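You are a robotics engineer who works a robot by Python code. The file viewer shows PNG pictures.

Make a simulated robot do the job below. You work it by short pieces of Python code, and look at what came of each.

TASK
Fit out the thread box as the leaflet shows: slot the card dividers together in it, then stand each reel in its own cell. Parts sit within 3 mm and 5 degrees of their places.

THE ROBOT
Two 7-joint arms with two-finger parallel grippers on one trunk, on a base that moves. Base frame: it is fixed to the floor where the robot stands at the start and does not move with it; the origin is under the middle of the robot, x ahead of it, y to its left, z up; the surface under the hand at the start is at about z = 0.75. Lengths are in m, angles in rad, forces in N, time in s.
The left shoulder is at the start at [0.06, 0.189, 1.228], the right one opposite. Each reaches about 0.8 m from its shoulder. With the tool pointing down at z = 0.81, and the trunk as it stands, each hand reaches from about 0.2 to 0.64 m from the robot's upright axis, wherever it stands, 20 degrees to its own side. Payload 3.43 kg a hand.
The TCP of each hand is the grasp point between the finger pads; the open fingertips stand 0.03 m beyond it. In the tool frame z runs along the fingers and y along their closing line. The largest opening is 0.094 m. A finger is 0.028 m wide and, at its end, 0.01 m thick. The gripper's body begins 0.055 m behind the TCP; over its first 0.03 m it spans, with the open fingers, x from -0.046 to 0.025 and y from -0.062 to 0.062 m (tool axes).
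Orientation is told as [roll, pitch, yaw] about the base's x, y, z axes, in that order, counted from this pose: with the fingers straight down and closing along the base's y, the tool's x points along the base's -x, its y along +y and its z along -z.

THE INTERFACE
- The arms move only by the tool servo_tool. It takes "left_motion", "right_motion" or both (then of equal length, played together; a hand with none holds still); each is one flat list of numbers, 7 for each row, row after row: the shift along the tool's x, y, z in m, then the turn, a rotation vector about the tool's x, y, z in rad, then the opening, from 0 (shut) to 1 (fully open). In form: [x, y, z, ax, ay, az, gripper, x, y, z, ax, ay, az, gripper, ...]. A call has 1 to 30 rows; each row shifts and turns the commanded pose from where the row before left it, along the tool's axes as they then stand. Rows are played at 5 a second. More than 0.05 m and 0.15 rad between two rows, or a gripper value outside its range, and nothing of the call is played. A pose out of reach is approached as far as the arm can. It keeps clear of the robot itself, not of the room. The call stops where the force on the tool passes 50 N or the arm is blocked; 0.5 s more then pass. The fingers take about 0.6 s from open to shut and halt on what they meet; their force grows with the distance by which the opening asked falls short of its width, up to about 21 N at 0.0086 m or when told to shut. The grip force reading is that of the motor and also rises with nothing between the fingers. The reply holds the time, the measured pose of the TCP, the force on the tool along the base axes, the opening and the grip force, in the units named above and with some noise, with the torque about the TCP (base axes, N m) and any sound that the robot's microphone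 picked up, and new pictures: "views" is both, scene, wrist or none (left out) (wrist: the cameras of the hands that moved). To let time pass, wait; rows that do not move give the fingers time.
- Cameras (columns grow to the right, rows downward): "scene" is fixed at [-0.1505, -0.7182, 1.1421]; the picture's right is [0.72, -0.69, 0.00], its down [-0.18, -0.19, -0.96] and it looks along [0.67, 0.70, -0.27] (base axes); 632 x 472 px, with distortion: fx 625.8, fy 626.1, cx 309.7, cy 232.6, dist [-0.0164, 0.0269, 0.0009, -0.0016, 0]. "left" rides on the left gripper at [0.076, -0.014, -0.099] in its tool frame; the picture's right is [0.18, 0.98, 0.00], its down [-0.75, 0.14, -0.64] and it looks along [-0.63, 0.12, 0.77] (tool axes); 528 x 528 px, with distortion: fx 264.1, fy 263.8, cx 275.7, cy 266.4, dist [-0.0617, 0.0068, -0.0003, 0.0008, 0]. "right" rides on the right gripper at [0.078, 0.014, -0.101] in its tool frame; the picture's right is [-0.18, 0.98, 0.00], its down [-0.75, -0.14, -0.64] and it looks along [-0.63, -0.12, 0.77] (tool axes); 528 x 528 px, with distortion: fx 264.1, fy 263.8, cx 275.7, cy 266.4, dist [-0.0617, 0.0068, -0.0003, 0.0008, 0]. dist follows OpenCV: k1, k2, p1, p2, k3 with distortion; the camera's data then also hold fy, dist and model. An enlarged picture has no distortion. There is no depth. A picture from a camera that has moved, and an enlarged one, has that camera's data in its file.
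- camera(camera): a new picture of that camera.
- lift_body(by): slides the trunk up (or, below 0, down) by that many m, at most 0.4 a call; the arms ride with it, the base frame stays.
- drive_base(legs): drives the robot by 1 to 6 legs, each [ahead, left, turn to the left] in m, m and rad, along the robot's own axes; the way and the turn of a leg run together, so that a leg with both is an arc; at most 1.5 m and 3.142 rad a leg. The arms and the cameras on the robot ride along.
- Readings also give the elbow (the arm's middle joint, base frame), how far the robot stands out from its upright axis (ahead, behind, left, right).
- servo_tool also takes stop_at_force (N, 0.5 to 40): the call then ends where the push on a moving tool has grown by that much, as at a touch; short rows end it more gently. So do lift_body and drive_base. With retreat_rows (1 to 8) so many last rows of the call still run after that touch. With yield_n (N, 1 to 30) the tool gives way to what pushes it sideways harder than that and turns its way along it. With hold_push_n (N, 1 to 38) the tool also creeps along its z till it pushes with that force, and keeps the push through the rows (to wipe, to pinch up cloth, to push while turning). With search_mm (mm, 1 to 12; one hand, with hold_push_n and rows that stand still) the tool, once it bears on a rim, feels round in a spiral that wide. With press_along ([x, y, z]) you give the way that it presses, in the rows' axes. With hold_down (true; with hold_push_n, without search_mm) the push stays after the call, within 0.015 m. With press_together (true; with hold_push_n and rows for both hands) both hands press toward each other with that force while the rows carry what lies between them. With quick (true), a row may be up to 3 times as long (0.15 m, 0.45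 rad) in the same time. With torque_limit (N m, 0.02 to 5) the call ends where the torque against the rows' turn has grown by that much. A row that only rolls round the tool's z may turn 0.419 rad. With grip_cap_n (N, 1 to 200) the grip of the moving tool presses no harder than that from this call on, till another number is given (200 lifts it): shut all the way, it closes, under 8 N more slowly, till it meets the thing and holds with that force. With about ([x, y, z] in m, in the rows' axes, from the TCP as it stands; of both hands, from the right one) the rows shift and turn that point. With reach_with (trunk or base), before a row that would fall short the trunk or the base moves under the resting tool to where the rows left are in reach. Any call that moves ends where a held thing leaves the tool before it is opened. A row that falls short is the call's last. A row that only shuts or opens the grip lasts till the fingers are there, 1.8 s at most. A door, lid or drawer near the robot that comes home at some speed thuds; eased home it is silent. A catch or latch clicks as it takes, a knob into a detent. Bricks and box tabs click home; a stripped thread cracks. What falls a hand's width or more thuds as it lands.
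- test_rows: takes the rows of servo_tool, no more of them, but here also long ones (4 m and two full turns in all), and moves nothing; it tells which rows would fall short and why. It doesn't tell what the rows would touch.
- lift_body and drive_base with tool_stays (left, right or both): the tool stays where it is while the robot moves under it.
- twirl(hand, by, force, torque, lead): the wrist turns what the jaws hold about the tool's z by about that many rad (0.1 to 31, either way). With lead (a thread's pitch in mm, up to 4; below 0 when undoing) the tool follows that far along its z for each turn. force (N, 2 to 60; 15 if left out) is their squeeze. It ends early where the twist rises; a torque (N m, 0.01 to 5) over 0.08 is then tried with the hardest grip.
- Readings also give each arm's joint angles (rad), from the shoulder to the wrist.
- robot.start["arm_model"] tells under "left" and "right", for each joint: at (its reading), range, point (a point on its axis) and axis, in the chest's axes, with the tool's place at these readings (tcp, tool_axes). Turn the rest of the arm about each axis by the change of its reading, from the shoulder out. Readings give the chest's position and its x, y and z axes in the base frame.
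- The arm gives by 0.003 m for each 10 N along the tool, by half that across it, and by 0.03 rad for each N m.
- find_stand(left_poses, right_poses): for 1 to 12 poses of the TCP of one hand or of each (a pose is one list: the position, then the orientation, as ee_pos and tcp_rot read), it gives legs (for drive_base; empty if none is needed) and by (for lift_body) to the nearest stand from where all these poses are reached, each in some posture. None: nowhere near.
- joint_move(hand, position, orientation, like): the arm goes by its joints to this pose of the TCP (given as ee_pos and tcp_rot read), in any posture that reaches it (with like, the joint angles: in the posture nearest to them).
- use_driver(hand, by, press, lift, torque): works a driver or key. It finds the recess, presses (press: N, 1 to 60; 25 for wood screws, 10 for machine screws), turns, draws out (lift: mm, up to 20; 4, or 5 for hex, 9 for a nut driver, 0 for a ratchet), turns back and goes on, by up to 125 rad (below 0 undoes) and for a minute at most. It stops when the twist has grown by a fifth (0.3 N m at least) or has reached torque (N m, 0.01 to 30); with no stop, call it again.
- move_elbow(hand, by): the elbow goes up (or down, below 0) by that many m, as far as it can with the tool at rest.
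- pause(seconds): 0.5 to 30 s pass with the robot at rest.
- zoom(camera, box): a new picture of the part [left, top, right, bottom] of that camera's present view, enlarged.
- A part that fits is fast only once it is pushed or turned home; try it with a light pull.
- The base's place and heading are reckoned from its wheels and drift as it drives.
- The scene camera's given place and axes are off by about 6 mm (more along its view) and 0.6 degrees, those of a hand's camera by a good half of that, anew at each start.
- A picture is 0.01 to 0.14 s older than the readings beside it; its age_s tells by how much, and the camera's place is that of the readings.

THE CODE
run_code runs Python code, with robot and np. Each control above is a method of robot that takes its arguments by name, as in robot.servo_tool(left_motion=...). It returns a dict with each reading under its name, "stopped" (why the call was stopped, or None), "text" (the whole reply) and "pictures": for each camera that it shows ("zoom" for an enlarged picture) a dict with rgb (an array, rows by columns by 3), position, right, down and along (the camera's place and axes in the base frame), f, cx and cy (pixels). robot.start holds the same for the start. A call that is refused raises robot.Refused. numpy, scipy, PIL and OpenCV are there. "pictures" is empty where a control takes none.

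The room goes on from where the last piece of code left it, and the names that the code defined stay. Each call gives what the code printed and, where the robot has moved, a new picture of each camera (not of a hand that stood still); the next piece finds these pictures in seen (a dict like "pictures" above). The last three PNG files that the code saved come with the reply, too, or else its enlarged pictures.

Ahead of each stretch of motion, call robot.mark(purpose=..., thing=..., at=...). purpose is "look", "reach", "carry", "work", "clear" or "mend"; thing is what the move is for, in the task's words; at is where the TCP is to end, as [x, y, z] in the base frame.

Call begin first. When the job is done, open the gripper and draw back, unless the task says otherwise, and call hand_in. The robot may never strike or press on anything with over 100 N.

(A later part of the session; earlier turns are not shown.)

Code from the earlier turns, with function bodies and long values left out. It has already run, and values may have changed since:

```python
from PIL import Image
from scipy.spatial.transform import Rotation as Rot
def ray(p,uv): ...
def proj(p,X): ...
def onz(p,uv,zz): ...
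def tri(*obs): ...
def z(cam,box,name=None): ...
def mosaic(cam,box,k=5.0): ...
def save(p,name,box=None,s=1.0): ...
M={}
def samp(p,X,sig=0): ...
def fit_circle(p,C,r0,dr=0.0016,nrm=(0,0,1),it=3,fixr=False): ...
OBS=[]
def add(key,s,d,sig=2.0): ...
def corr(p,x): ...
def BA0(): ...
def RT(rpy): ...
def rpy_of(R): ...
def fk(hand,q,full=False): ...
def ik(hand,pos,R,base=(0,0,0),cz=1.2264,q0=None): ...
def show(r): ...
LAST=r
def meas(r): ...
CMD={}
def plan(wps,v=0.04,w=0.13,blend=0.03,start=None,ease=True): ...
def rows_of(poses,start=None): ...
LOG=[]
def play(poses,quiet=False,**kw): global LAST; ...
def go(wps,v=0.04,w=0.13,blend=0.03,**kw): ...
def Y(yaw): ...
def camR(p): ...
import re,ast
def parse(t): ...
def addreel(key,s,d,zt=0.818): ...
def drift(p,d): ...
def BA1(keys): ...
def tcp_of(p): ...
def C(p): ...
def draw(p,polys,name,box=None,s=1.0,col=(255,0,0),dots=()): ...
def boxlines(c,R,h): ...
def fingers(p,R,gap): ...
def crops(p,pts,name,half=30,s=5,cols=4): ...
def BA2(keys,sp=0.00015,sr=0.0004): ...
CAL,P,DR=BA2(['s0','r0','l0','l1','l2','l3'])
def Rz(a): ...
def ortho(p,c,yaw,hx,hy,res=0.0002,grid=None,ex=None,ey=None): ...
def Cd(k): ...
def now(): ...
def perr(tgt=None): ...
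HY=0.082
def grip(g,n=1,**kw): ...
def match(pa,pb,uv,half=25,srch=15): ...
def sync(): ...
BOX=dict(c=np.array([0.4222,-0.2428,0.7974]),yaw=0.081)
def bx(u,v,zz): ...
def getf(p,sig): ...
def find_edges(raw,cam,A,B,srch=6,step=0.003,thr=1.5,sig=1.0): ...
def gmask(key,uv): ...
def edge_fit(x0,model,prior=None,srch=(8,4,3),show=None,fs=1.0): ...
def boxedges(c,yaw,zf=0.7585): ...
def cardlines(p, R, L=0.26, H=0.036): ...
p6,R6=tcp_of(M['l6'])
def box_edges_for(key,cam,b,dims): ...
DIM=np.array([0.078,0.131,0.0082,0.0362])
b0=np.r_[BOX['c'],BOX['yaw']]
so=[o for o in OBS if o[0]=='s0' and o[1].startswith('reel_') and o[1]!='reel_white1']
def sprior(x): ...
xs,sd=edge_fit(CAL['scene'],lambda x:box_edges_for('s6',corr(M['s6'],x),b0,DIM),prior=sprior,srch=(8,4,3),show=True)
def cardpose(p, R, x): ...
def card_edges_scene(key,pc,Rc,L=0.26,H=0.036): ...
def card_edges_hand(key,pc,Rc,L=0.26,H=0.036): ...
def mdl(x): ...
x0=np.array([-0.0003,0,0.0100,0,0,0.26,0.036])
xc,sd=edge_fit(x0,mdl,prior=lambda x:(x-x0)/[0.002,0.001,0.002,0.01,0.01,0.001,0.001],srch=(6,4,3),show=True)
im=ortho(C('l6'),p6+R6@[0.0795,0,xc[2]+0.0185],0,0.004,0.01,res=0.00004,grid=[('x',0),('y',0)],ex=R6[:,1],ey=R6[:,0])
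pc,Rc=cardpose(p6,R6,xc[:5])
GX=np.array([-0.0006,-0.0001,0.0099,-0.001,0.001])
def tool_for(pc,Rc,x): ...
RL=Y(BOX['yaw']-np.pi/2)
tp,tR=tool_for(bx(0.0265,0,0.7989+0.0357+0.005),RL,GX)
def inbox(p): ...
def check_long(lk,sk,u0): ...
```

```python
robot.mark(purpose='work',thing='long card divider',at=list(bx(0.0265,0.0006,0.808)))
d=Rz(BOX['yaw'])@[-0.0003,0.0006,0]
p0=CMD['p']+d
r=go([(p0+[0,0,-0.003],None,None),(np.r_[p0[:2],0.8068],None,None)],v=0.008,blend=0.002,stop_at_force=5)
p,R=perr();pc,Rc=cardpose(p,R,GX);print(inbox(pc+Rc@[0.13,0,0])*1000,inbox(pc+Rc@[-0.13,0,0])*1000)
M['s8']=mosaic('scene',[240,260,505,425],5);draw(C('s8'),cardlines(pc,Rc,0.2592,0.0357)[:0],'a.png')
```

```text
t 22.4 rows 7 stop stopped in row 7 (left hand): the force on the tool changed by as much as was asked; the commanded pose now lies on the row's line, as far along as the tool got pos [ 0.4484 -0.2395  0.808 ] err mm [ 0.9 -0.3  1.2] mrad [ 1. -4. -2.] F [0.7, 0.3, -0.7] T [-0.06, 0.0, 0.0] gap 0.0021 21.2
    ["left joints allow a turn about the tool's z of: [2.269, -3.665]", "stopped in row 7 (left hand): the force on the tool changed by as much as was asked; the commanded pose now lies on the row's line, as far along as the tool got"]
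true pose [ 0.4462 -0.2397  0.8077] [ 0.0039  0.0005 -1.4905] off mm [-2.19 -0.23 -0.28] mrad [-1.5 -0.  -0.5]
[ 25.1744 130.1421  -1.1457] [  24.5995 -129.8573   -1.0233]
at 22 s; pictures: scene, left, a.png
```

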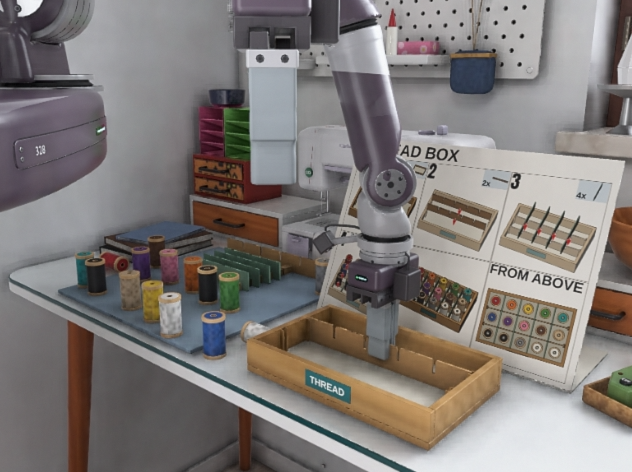

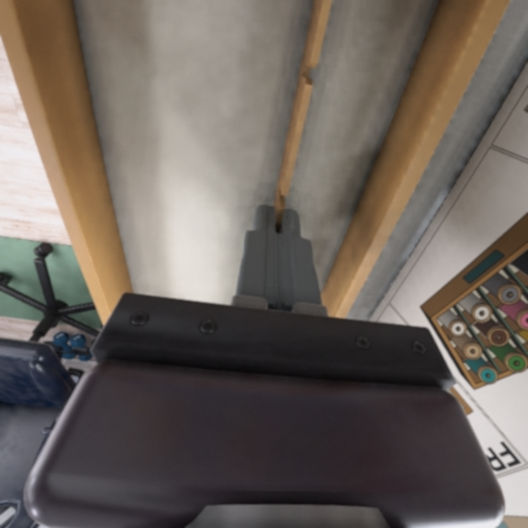

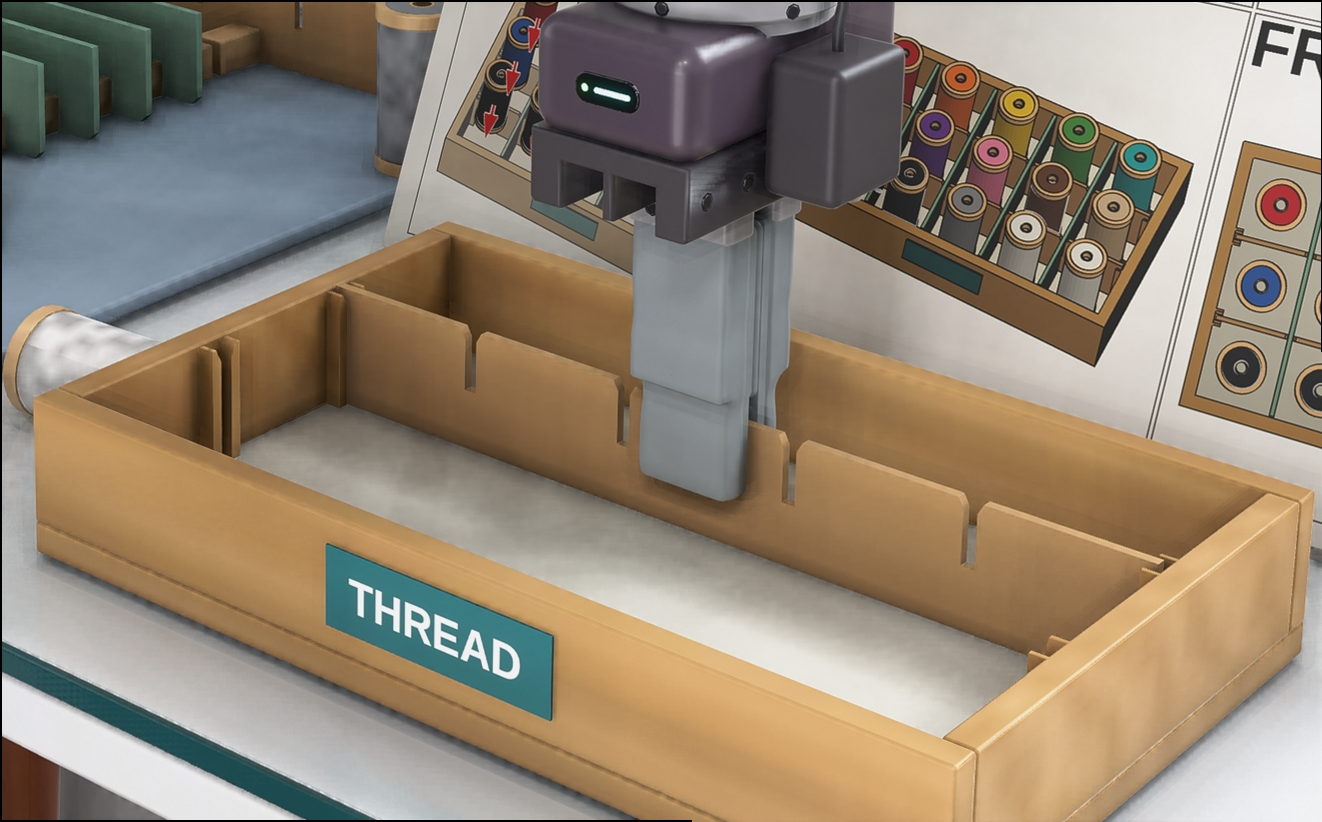

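```python
def fit_box_scene(sk,sz=0.0003):
    b0=np.r_[BOX['c'],BOX['yaw']];cam=C(sk)
    x,sd=edge_fit(b0,lambda x:box_edges_for(sk,cam,x,DIM),prior=lambda x:(x-b0)/[0.005,0.005,sz*0.1,0.02],srch=(7,4,3))
    print(sk,'box shift mm/mrad',((x-b0)*1000).round(2));return x
def fit_box_hand(lk,pr=(0.002,0.002,0.001,0.01)):
    b0=np.r_[BOX['c'],BOX['yaw']];cam=C(lk)
    x,sd=edge_fit(b0,lambda x:box_edges_for(lk,cam,x,DIM),prior=lambda x:(x-b0)/pr,srch=(12,5,3))
    print(lk,'box shift mm/mrad',((x-b0)*1000).round(2),(sd*1000).round(2));return x
fit_box_scene('s7');fit_box_scene('s8')
perr()
M['l8']=mosaic('left',[0,0,520,320],3);fit_box_hand('l8')
print(tcp_of(M['l8'])[0], tcp_of(seen['left'])[0], seen['left']['age_s'])
print(LOG[-1][1])
```

```text
s7 box shift mm/mrad [-0.11 -0.3  -0.    3.47]
s8 box shift mm/mrad [-0.07 -0.25 -0.    3.36]
true pose [ 0.4462 -0.2397  0.8077] [ 0.0039  0.0005 -1.4905] off mm [-2.19 -0.23 -0.28] mrad [-1.5 -0.  -0.5]
l8 box shift mm/mrad [-1.01 -0.08 -1.54 -2.1 ] [0.17 1.99 0.09 1.2 ]
[ 0.4462 -0.2397  0.8077] [ 0.4462 -0.2397  0.8077] 0.021
clock: 22.4
left_ee_pos: [0.4484, -0.2395, 0.808]
left_tcp_rot: [0.004, 0.002, -1.49]
left_contact_force: [0.7, 0.3, -0.7]
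left_wrist_torque: [-0.06, 0.0, 0.0]
left_finger_gap: 0.0021
left_gripper_force: 21.2
left_joint angles: [-0.047, 1.093, 0.483, 1.293, -0.012, 0.269, -0.723]
left_elbow: [0.3689, -0.1627, 1.2656]
right_ee_pos: [0.1479, -0.3736, 1.1012]
right_tcp_rot: [0.0, 0.001, -0.708]
right_contact_force: [1.1, 0.3, 0.3]
right_wrist_torque: [0.02, 0.02, 0.0]
right_finger_gap: 0.0939
right_gripper_force: 0.1
right_joint angles: [-0.232, 0.108, 0.246, 2.255, 0.0, 0.532, 0.232]
right_elbow: [-0.0009, -0.2969, 1.521]
left joints allow a turn about the tool's z of: [2.269, -3.665]
trunk travel left (down, up): [-0.8, 0.19]
robot x, y, heading: [-0.0119, -0.0664, -0.712]
stands out: [0.519, 0.263, 0.263, 0.267]
chest position: [-0.0155, -0.0672, 1.2264]
chest axes: [[0.7596, -0.6504, -0.0017], [0.6504, 0.7596, -0.0001], [0.0014, -0.001, 1.0]]
stopped in row 7 (left hand): the force on the tool changed by as much as was asked; the commanded pose now lies on the row's line, as far along as the tool got
at 22 s; pictures: 262_zoom.png, 263_zoom.png, 264_zoom.png
```

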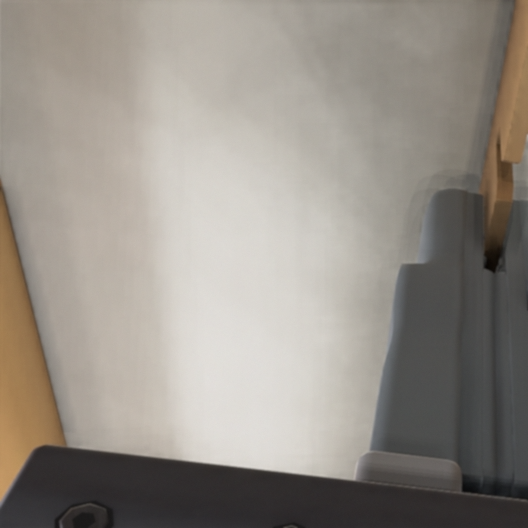

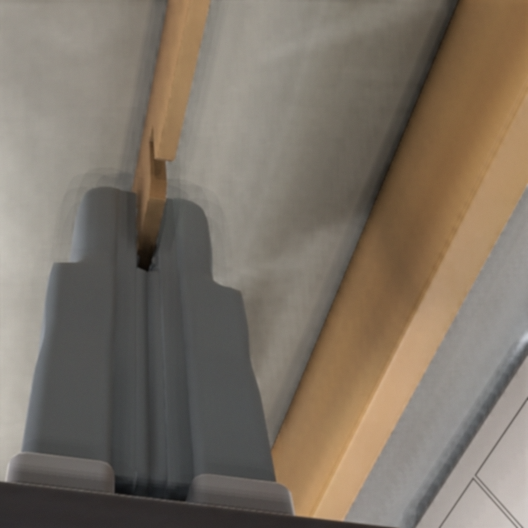

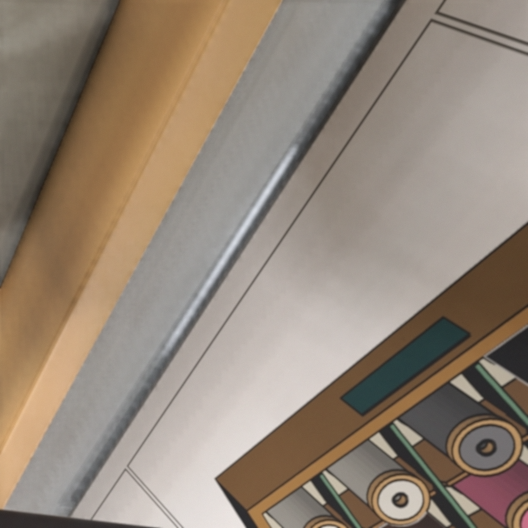

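```python
c2=np.array([0.6332,0.2012,0.7958]);g=[('x',0)]+[('y',v) for v in (-0.13,-0.0795,-0.0265,0.0265,0.0795,0.13)]
Image.fromarray(np.vstack([ortho(C(k),c2,HY,0.012,0.14,grid=g) for k in ('l4','l3','l2','l1')])).save('a.png')
cg=np.array([0.6063,0.199,0.7958])+Rz(HY)@[-0.0675,0,0]
g=[('x',v) for v in (-0.0405,-0.0135,0.0135,0.0405)]+[('y',v) for v in (-0.0765,0,0.0765)]
Image.fromarray(np.hstack([ortho(C(k),cg,HY,0.055,0.085,res=0.00025,grid=g) for k in ('l3','l2')])).save('b.png')
Image.fromarray(np.hstack([ortho(C(k),cg,HY,0.055,0.085,res=0.00025,grid=g) for k in ('l4','l1')])).save('c.png')
```

```text
at 22 s; pictures: a.png, b.png, c.png
```

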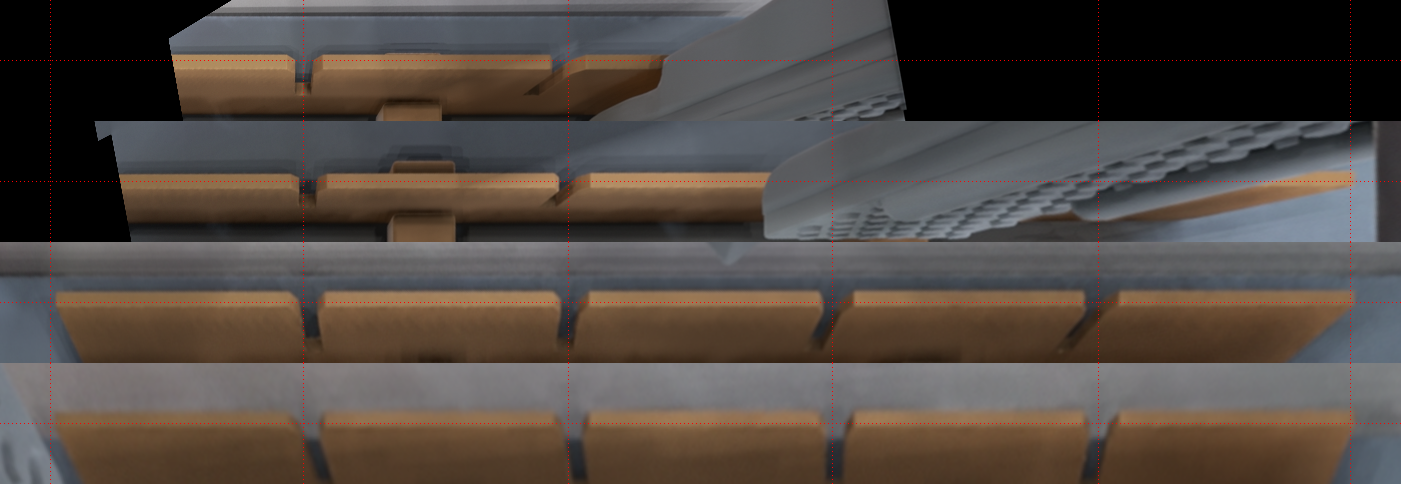

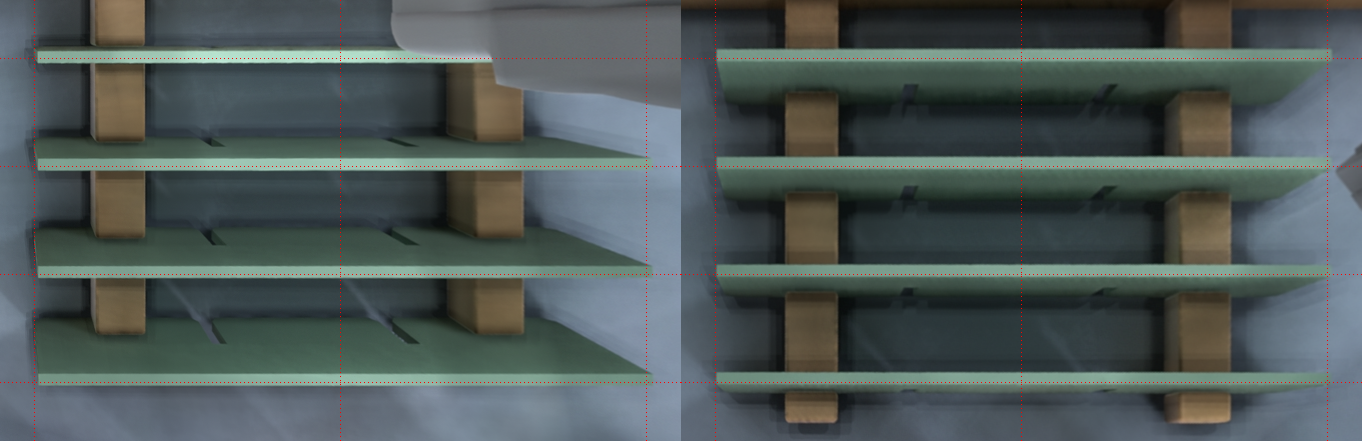

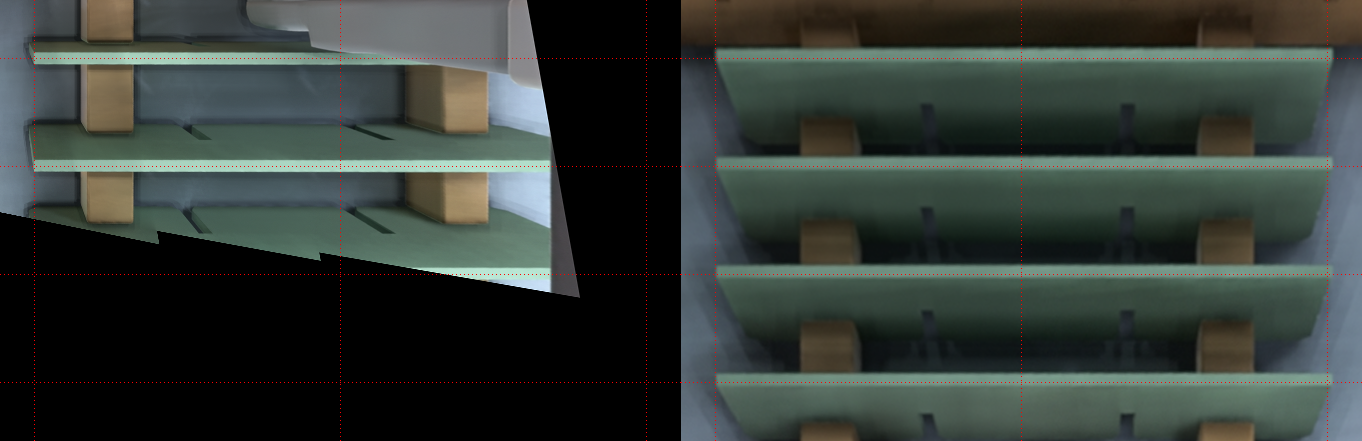

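```python
l3raw=dict(M['l3']);l3raw.update(f=264.1,fy=263.8,cx=275.7,cy=266.4,dist=np.array([-0.0617,0.0068,-0.0003,0.0008,0]))
print('GO button',tri((C('s0'),np.array((646,108))/0.5),(C(l3raw),(527,404))))
print('base top corner',tri((C('s0'),np.array((584,243))/0.5),(C('l3'),np.array((1130,525))/0.6)))
print('head low corner',tri((C('s0'),np.array((628,146))/0.5),(C(l3raw),(479,343))))
```

```text
GO button (array([0.7291, 0.1919, 0.939 ]), [0.001612228917273508, 0.0016122289172730538])
base top corner (array([0.6999, 0.2398, 0.8213]), [0.0034303300982664897, 0.00343033009826627])
head low corner (array([0.7141, 0.1972, 0.9098]), [0.0005879719607553686, 0.0005879719607552477])
at 22 s; pictures: none, as the robot has not moved
```

```python
def play(poses,quiet=False,**kw):
    global LAST
    for i in range(0,len(poses),30):
        ch=poses[i:i+30];prev=[(CMD['p'],CMD['R'],CMD['g'])]+ch
        r=robot.servo_tool(left_motion=rows_of(ch),**kw);LAST=r
        pm,Rm_=meas(r)
        LOG.append((ch[-1],r['text']))
        ep=(pm-ch[-1][0])*1000;er=Rot.from_matrix(Rm_@ch[-1][1].T).as_rotvec()*1000
        if r['stopped']:
            m=re.search(r'row (\d+)',r['stopped'])
            if m and "lies on the row's line" in r['stopped']:
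                k=int(m.group(1));A,B=prev[k-1],prev[k];d=B[0]-A[0]
                s=(pm-A[0])@d/max(d@d,1e-12);CMD['p'],CMD['R'],CMD['g']=A[0]+d*s,B[1],B[2]
            else: CMD['p'],CMD['R'],CMD['g']=pm,Rm_,ch[-1][2]
        else: CMD['p'],CMD['R'],CMD['g']=ch[-1]
        if not quiet or r['stopped']:
            print('t',r['clock'],'rows',len(ch),'pos',pm,'err mm',ep.round(1),'mrad',er.round(0),'F',r['left_contact_force'],'T',r['left_wrist_torque'],'gap',r['left_finger_gap'],r['left_gripper_force'])
            ex=[l for l in r['text'].split('\n') if not l.startswith(('clock','left_','right_','trunk','robot x','stands','chest','left joints'))]
            if ex: print('   ',ex)
        if r['stopped']: break
    return r
CMD['p']=np.r_[p0[:2],0.808];CMD['R']=tR
robot.mark(purpose='clear',thing='long card divider',at=list(np.r_[p0[:2],0.86]))
r=grip(0.19)
r=go([(CMD['p']+[0,0,0.04],None,None)],v=0.03)
robot.mark(purpose='reach',thing='second long card divider',at=[0.6335,0.2006,0.806])
tg=np.array([0.6335,0.2006,0.806]);tR=Y(HY-np.pi/2)
r=go([([0.455,-0.2,0.885],None,None),([0.50,0.07,0.89],None,None),(tg+[0,0,0.07],tR,None),(tg+[0,0,0.03],tR,None)],v=0.045,blend=0.04)
perr()
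M['l9']=mosaic('left',[200,0,400,300],4)
g=[('x',0)]+[('y',v) for v in (-0.0795,-0.0265,0.0265,0.0795)]
Image.fromarray(ortho(C('l9'),[0.6335,0.2006,0.7958],HY,0.012,0.11,res=0.00015,grid=g)).save('a.png')
```

```text
t 23.0 rows 1 pos [ 0.4474 -0.2388  0.8071] err mm [-0.1  0.4 -0.9] mrad [ 1. -4. -2.] F [-0.5, -1.0, 0.8] T [-0.02, 0.03, -0.01] gap 0.0184 0.0
t 24.0 rows 3 pos [ 0.4475 -0.2393  0.8465] err mm [-0.  -0.1 -1.5] mrad [ 1. -4. -2.] F [0.3, -0.5, 1.1] T [-0.02, -0.02, -0.01] gap 0.0184 0.1
t 27.3 rows 14 pos [0.6314 0.2008 0.8374] err mm [-2.1  0.2  1.4] mrad [ 2. -3. -1.] F [-0.3, -0.2, 0.3] T [0.0, -0.01, 0.01] gap 0.0184 0.1
true pose [0.6312 0.2014 0.8371] [ 0.0026 -0.0013 -1.488 ] off mm [-2.32  0.83  1.13] mrad [-1.1 -2.7  0.8]
at 27 s; pictures: scene, left, a.png
```

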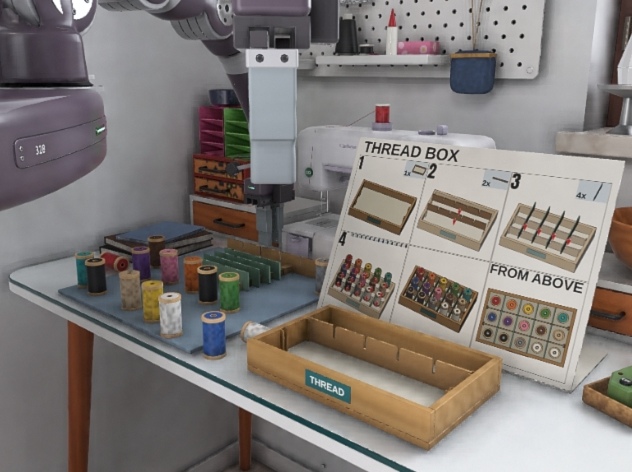

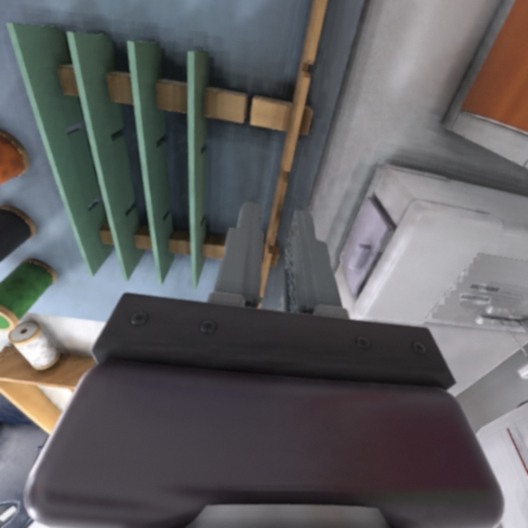

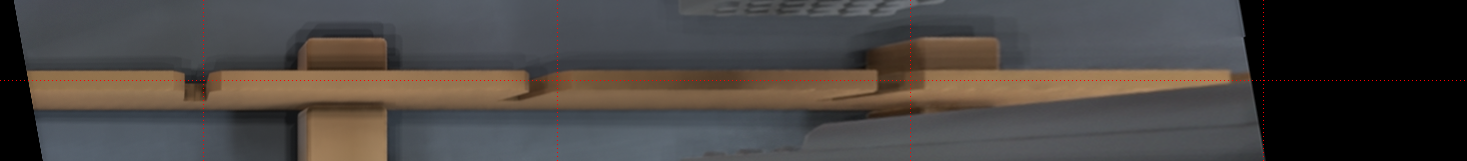

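```python
sync()
tg=np.array([0.6335,0.2014,0.806])
r=go([(tg+[0,0,0.015],tR,None),(tg,tR,None)],v=0.02,blend=0.005)
p,R=perr()
if abs(p[0]-tg[0])<0.0012:
    r=grip(0.0);perr()
```

```text
t 28.5 rows 3 pos [0.6357 0.2012 0.8046] err mm [ 2.2 -0.2 -1.4] mrad [ 2. -3. -1.] F [0.5, -0.3, 0.5] T [0.01, -0.02, -0.01] gap 0.0184 0.2
true pose [0.6361 0.2011 0.805 ] [ 0.0026  0.001  -1.4879] off mm [ 2.57 -0.34 -1.04] mrad [ 1.2 -2.5  0.9]
at 28 s; pictures: scene, left
```

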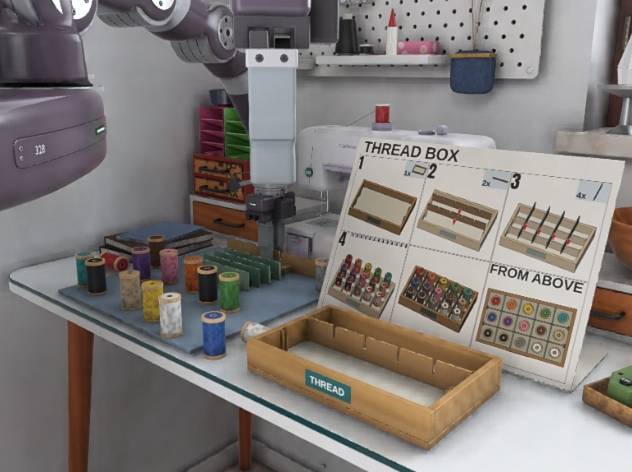

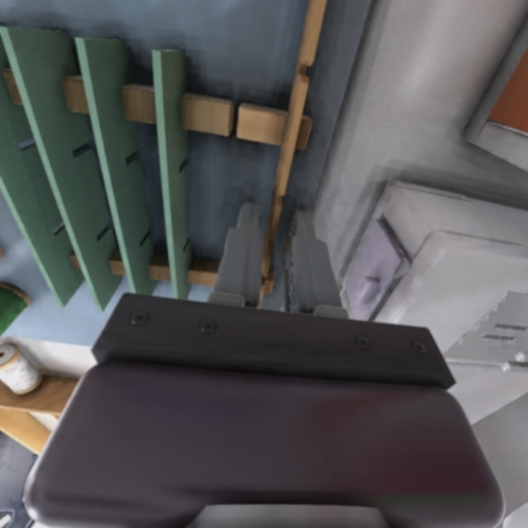

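```python
CMD['p']=CMD['p']+np.array([0.0020,-0.0004,-0.0008])
r=play([(tg,tR,0.13),(tg,tR,0.10)])
p,R=perr()
if abs(p[0]-tg[0])<0.0013:
    r=grip(0.0);perr()
```

```text
t 29.9 rows 2 pos [0.6337 0.2007 0.8052] err mm [ 0.2 -0.7 -0.8] mrad [ 2. -3. -1.] F [0.3, -0.2, 1.0] T [0.01, 0.01, 0.01] gap 0.0087 0.2
true pose [0.6346 0.2013 0.8049] [ 0.0027  0.0003 -1.4893] off mm [ 1.09 -0.14 -1.08] mrad [ 0.5 -2.7 -0.5]
t 30.5 rows 1 pos [0.6334 0.2007 0.8049] err mm [-0.1 -0.7 -1.1] mrad [-3. -0.  1.] F [0.4, 0.5, 0.3] T [-0.03, 0.02, 0.01] gap 0.0023 21.0
true pose [0.6343 0.2012 0.8046] [ 0.001   0.0001 -1.4892] off mm [ 0.82 -0.17 -1.39] mrad [ 0.2 -1.  -0.4]
at 31 s; pictures: scene, left
```

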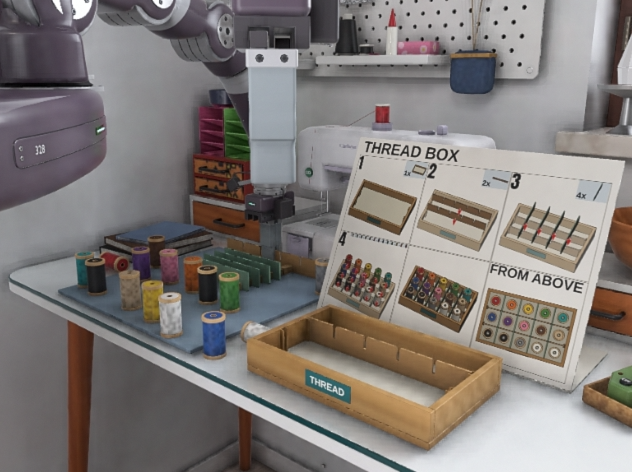

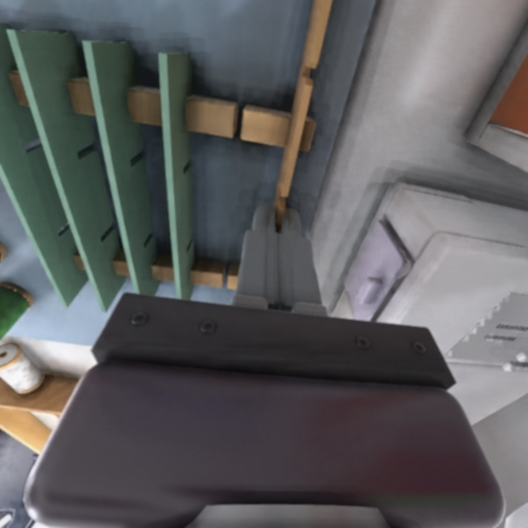

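```python
M['l10']=mosaic('left',[260,20,340,130],4)
p,R=tcp_of(M['l10'])
im=ortho(C('l10'),p+R@[0.0795,0,0.0088+0.0185],0,0.004,0.01,res=0.00004,grid=[('x',0),('y',0)],ex=R[:,1],ey=R[:,0])
Image.fromarray(im).save('c.png')
row=im[112:122].mean((0,2));dark=np.where(row[150:350]<(row[150:350].min()+np.median(row))/2+8)[0]+150
off=-(dark.min()+dark.max()-500)/2*0.00004;print('slot',dark.min(),dark.max(),off)
GX=np.array([float(np.clip(off,-0.002,0.002)),-0.0001,0.0089,0.0,0.001])
robot.mark(purpose='carry',thing='second long card divider',at=list(bx(-0.0265,0,0.807)))
p0=CMD['p'].copy()
r=go([(p0+[0,0,0.03],None,None)],v=0.018,stop_at_force=8)
tp,tR=tool_for(bx(-0.0265,0,0.7989+0.0357+0.006),RL,GX)
if not r['stopped']:
    r=go([(p0+[0,0,0.09],None,None),([0.50,0.135,0.896],None,None),([0.42,-0.02,0.89],None,None),(tp+[0,0.0,0.03],tR,None),(tp,tR,None)],v=0.04,blend=0.04)
perr()
M['l11']=mosaic('left',[30,0,480,320],3)
M['s11']=mosaic('scene',[240,260,505,425],5)
check_long('l11','s11',-0.0265)
```

```text
slot 224 324 -0.0009600000000000001
t 32.2 rows 3 pos [0.6347 0.2011 0.8367] err mm [ 1.2 -0.3  0.7] mrad [-3. -0.  1.] F [0.2, 0.3, -0.6] T [-0.03, 0.01, 0.03] gap 0.0023 21.0
t 36.6 rows 17 pos [ 0.3941 -0.2432  0.8458] err mm [-0.9  0.5 -3.7] mrad [2. 0. 0.] F [-0.6, 0.2, -0.5] T [0.0, -0.01, -0.01] gap 0.0023 20.6
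true pose [ 0.3952 -0.244   0.8467] [-0.0004  0.0028 -1.4891] off mm [ 0.16 -0.32 -2.82] mrad [ 2.7  0.6 -0.8]
by pose: ends [-26.2782 129.7887   3.5439] [ -26.4912 -130.2102    2.819 ]
[('l11', 72, 0.0), ('l11', 73, 1.0), ('l11', 82, -1.2), ('l11', 38, 0.4), ('l11', 60, -0.8), ('l11', 65, 0.7), ('l11', 70, -0.5)]
box in hand view - known [ 0.613  -0.1531 -0.9526 -2.0806] [0.0715 0.242  0.1321 1.1162]
[('s11', 83, 0.2), ('s11', 31, -0.0), ('s11', 32, 0.2), ('s11', 7, -0.0)]
by scene: ends [-26.3238 128.9216   3.4923] [ -26.4669 -131.0778    2.9672]
at 37 s; pictures: scene, left, c.png, b.png
```

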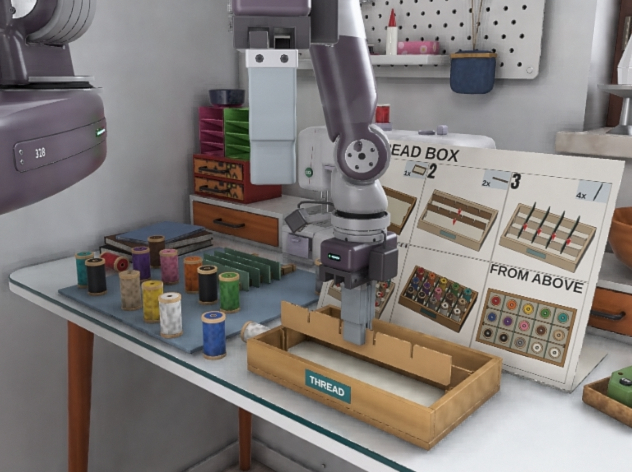

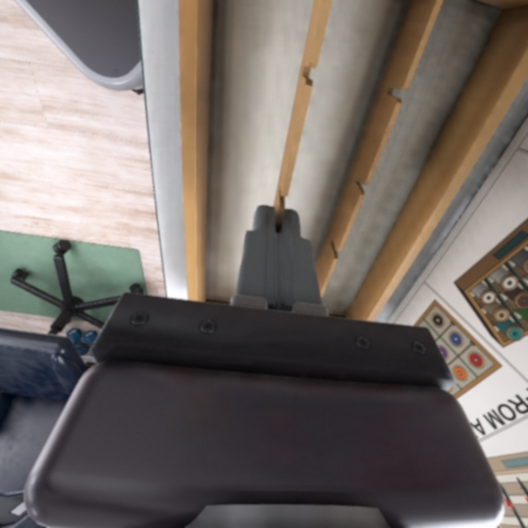

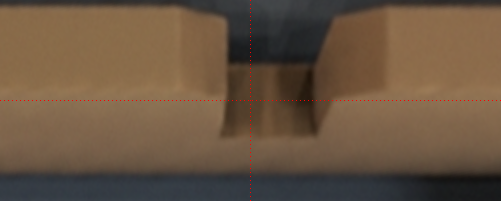

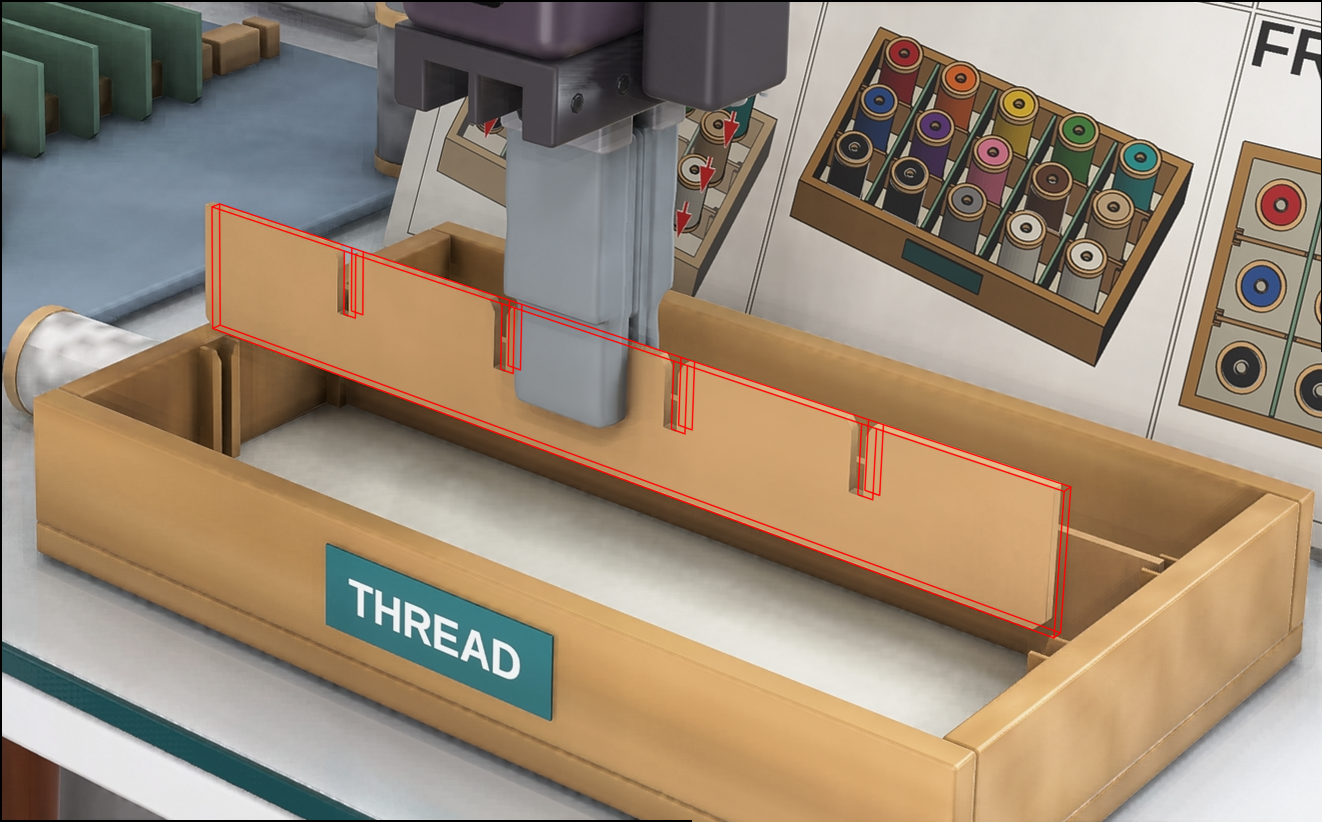

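```python
perr()
M['l12']=mosaic('left',[150,0,520,320],4)
p,R=tcp_of(M['l12']);print(p)
fit_box_hand('l12')
g=[('y',v) for v in (-0.0795,-0.0265,0.0265,0.0795,0.131)]+[('x',0)]
im1=ortho(C('l12'),bx(0.0265,0,0.7978),BOX['yaw'],0.012,0.135,res=0.0002,grid=g)
im2=ortho(C('s11'),bx(0.025,0,0.7978-0.018),0,0.022,0.135,res=0.0002,grid=g,ex=[0,0,1],ey=Rz(BOX['yaw'])[:,1])
im3=ortho(C('s8'),bx(0.025,0,0.7978-0.018),0,0.022,0.135,res=0.0002,grid=g,ex=[0,0,1],ey=Rz(BOX['yaw'])[:,1])
im4=ortho(C('s11'),bx(-0.0285,0,0.8378-0.018),0,0.022,0.135,res=0.0002,grid=g,ex=[0,0,1],ey=Rz(BOX['yaw'])[:,1])
Image.fromarray(np.vstack([im1,im2,im3,im4])).save('a.png')
save(M['l12'],'b.png',s=0.7)
im=ortho(C('l12'),p+R@[0.0795,0,0.0088+0.0185],0,0.004,0.01,res=0.00004,grid=[('x',0),('y',0)],ex=R[:,1],ey=R[:,0])
Image.fromarray(im).save('c.png')
```

```text
true pose [ 0.3952 -0.244   0.8467] [-0.0004  0.0028 -1.4891] off mm [ 0.16 -0.32 -2.82] mrad [ 2.7  0.6 -0.8]
[ 0.3952 -0.244   0.8467]
l12 box shift mm/mrad [ 0.78 -2.27 -1.02 -1.87] [0.05 0.27 0.11 0.8 ]
at 37 s; pictures: a.png, b.png, c.png
```

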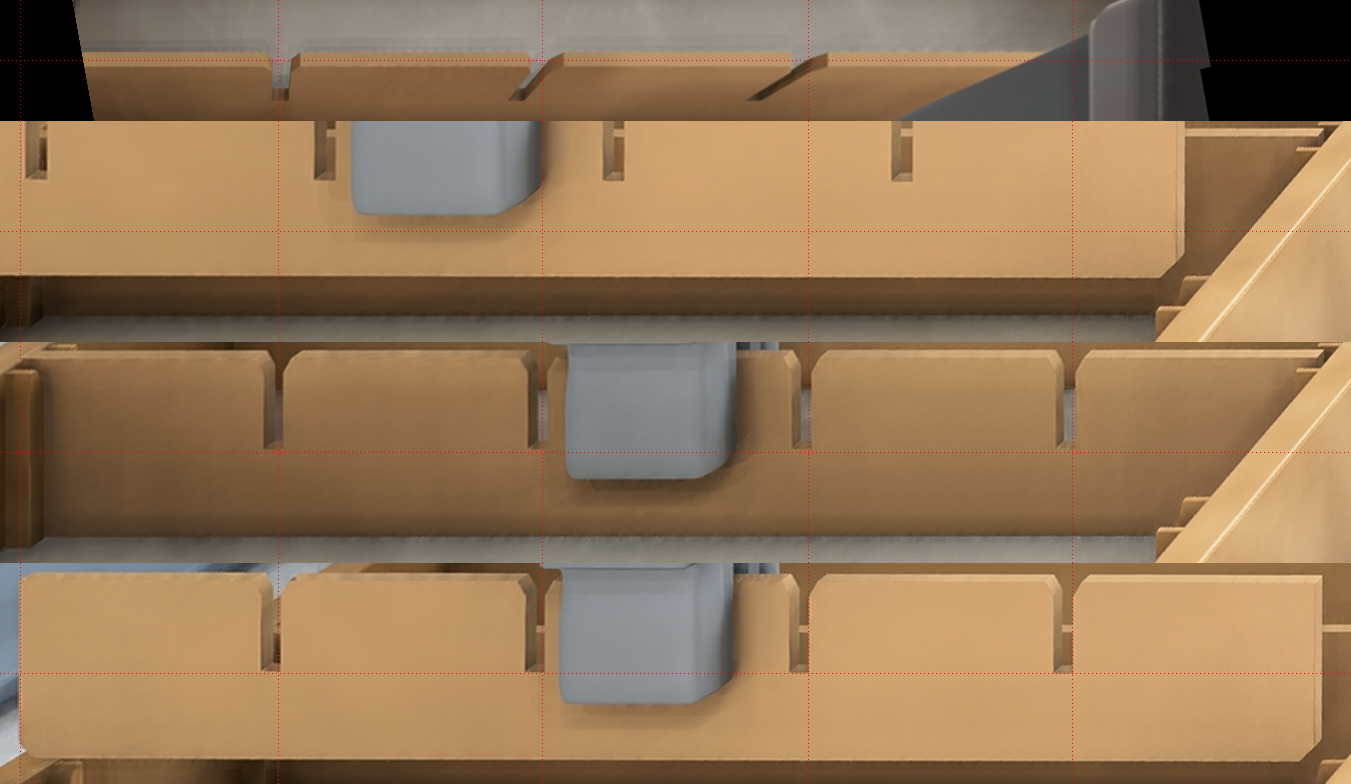

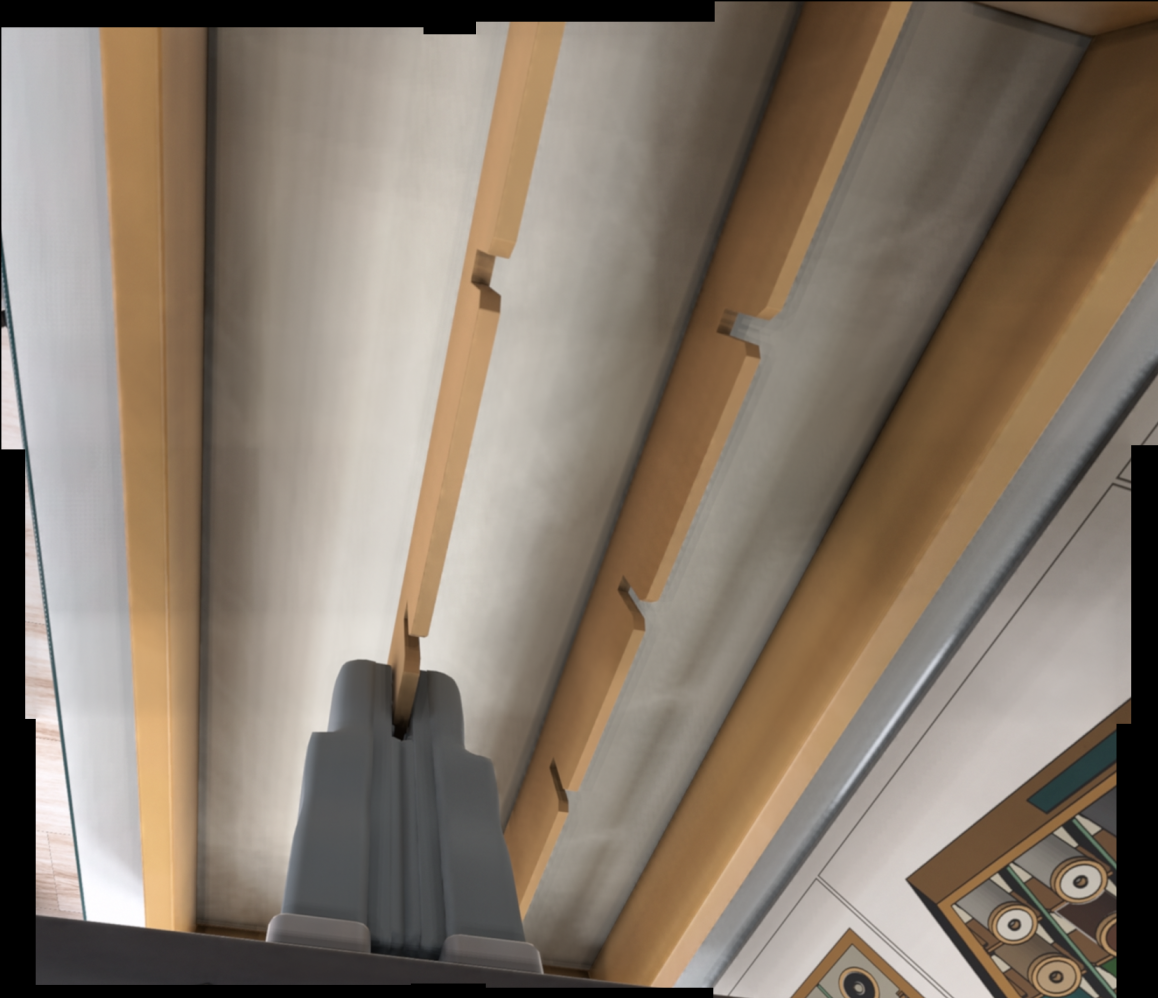

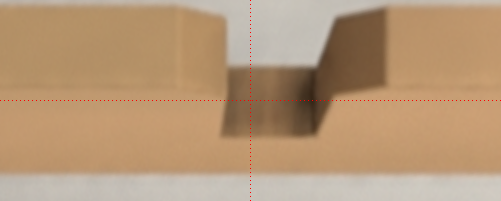

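```python
robot.mark(purpose='work',thing='second long card divider',at=list(bx(-0.0265,0.001,0.807)))
d=Rz(BOX['yaw'])@[0.0003,-0.0008,0]
p0=CMD['p']+d
r=go([(p0+[0,0,-0.003],None,None),(np.r_[p0[:2],0.8052],None,None)],v=0.008,blend=0.002,stop_at_force=5)
p,R=perr();pc,Rc=cardpose(p,R,GX);print(inbox(pc+Rc@[0.13,0,0])*1000,inbox(pc+Rc@[-0.13,0,0])*1000)
M['s13']=mosaic('scene',[240,280,505,425],5);save(M['s13'],'a.png');fit_box_scene('s13')
M['l13']=mosaic('left',[250,0,480,200],4);
g=[('y',v) for v in (0.0265,0.0795)]+[('x',0.0265),('x',-0.0265)]
Image.fromarray(ortho(C('l13'),bx(0,0,0.7978),BOX['yaw'],0.04,0.11,res=0.00015,grid=g)[:,:800]).save('b.png')
```

```text
t 39.2 rows 7 pos [ 0.3977 -0.2462  0.807 ] err mm [ 2.3 -1.7  1.8] mrad [2. 0. 0.] F [-0.2, 0.3, 0.4] T [-0.01, 0.0, 0.05] gap 0.0023 21.6
    ["stopped in row 7 (left hand): the force on the tool changed by as much as was asked; the commanded pose now lies on the row's line, as far along as the tool got"]
true pose [ 0.3958 -0.2446  0.8075] [-0.0011  0.0041 -1.4874] off mm [ 0.44 -0.09  0.47] mrad [4.  1.5 0.9]
[-25.896  129.1076   0.2032] [ -25.6706 -130.8902   -0.861 ]
s13 box shift mm/mrad [ 0.29 -0.17 -0.    3.79]
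at 39 s; pictures: scene, left, a.png, b.png
```

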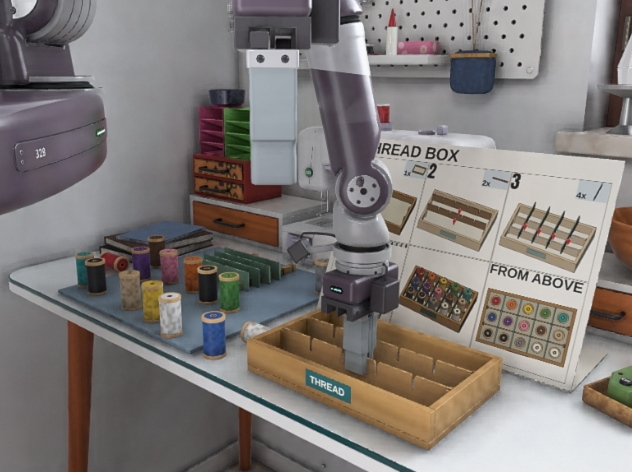

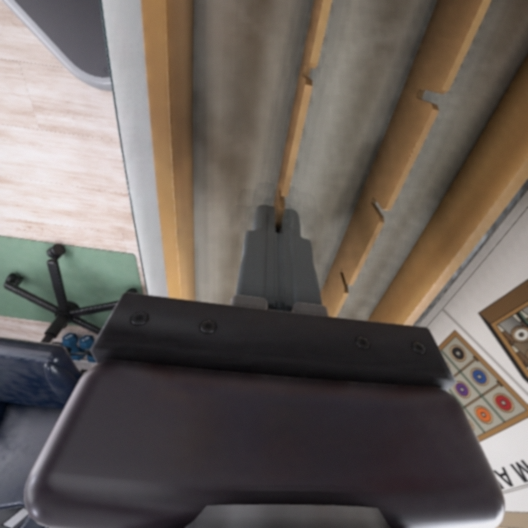

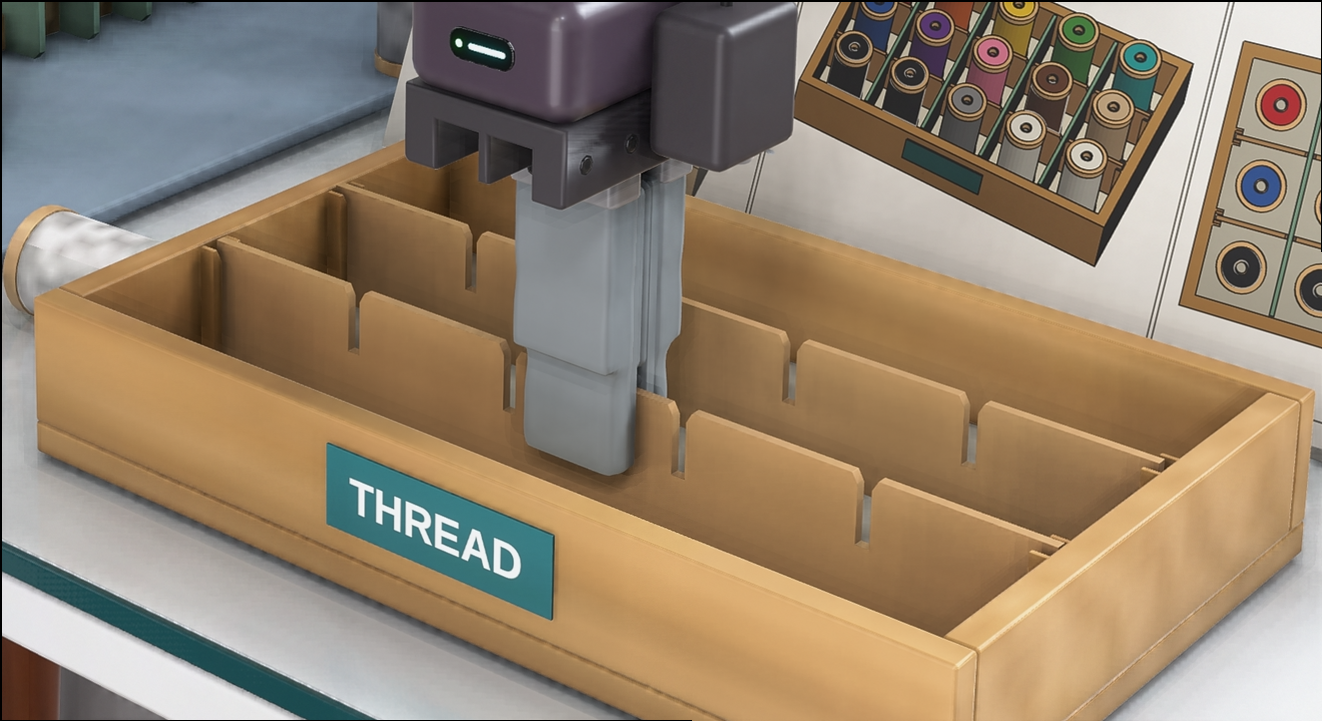

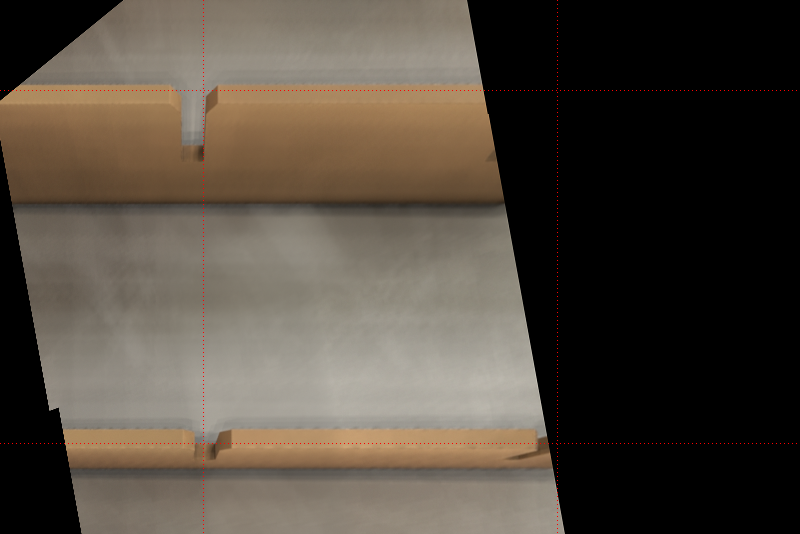

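```python
def release_and_reach(tg,tR,thing,g=0.19,via=([0.46,-0.02,0.885],),hover=0.05,held='card divider'):
    robot.mark(purpose='clear',thing=held,at=list(CMD['p']+[0,0,0.04]))
    p0=CMD['p'].copy()
    play([(p0,CMD['R'],g)],quiet=True)
    robot.mark(purpose='reach',thing=thing,at=list(tg))
    R0_=CMD['R'];rv=Rot.from_matrix(R0_.T@tR).as_rotvec()
    W=[(p0+[0,0,0.075],None,None)]
    for i,v_ in enumerate(via): W.append((v_,R0_@Rot.from_rotvec(rv*0.65).as_matrix(),None))
    W+=[(tg+[0,0,0.08],tR,None),(tg+[0,0,0.035],tR,None)]
    ps=plan(W,v=0.045,blend=0.035);ps+=plan([(tg,tR,None)],v=0.015,start=ps[-1],ease=False)
    return play(ps)
GC=[cg+Rz(HY)@[u+0.0003,-0.0002,0] for u in (0.0405,0.0135,-0.0135,-0.0405)]
print(GC)
def look_card(key,c,L=0.153):
    M[key]=mosaic('left',[235,20,345,260],4)
    p,R=tcp_of(M[key])
    im=ortho(C(key),np.r_[p[:2],0.7958],HY,0.012,0.09,res=0.0001,grid=[('x',0),('y',0.0765)])[:,:900]
    Image.fromarray(im).save('a.png');return im
tg=np.r_[GC[0][:2],0.8065];tR=Y(HY-np.pi/2)
r=release_and_reach(tg,tR,'first short card divider',via=([0.47,0.03,0.885],))
perr();look_card('l14',GC[0])
```

```text
[array([0.5797, 0.1966, 0.7958]), array([0.5528, 0.1944, 0.7958]), array([0.5259, 0.1922, 0.7958]), array([0.499 , 0.19  , 0.7958])]
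t 43.9 rows 17 pos [0.5813 0.1963 0.8086] err mm [ 1.6 -0.3  2.1] mrad [2. 1. 1.] F [-0.2, -0.2, -0.8] T [0.02, -0.01, -0.03] gap 0.0184 0.0
true pose [0.5818 0.1972 0.8087] [-0.0023  0.0045 -1.4875] off mm [2.07 0.56 2.23] mrad [4.3 2.7 1.3]
at 44 s; pictures: scene, left, a.png
```

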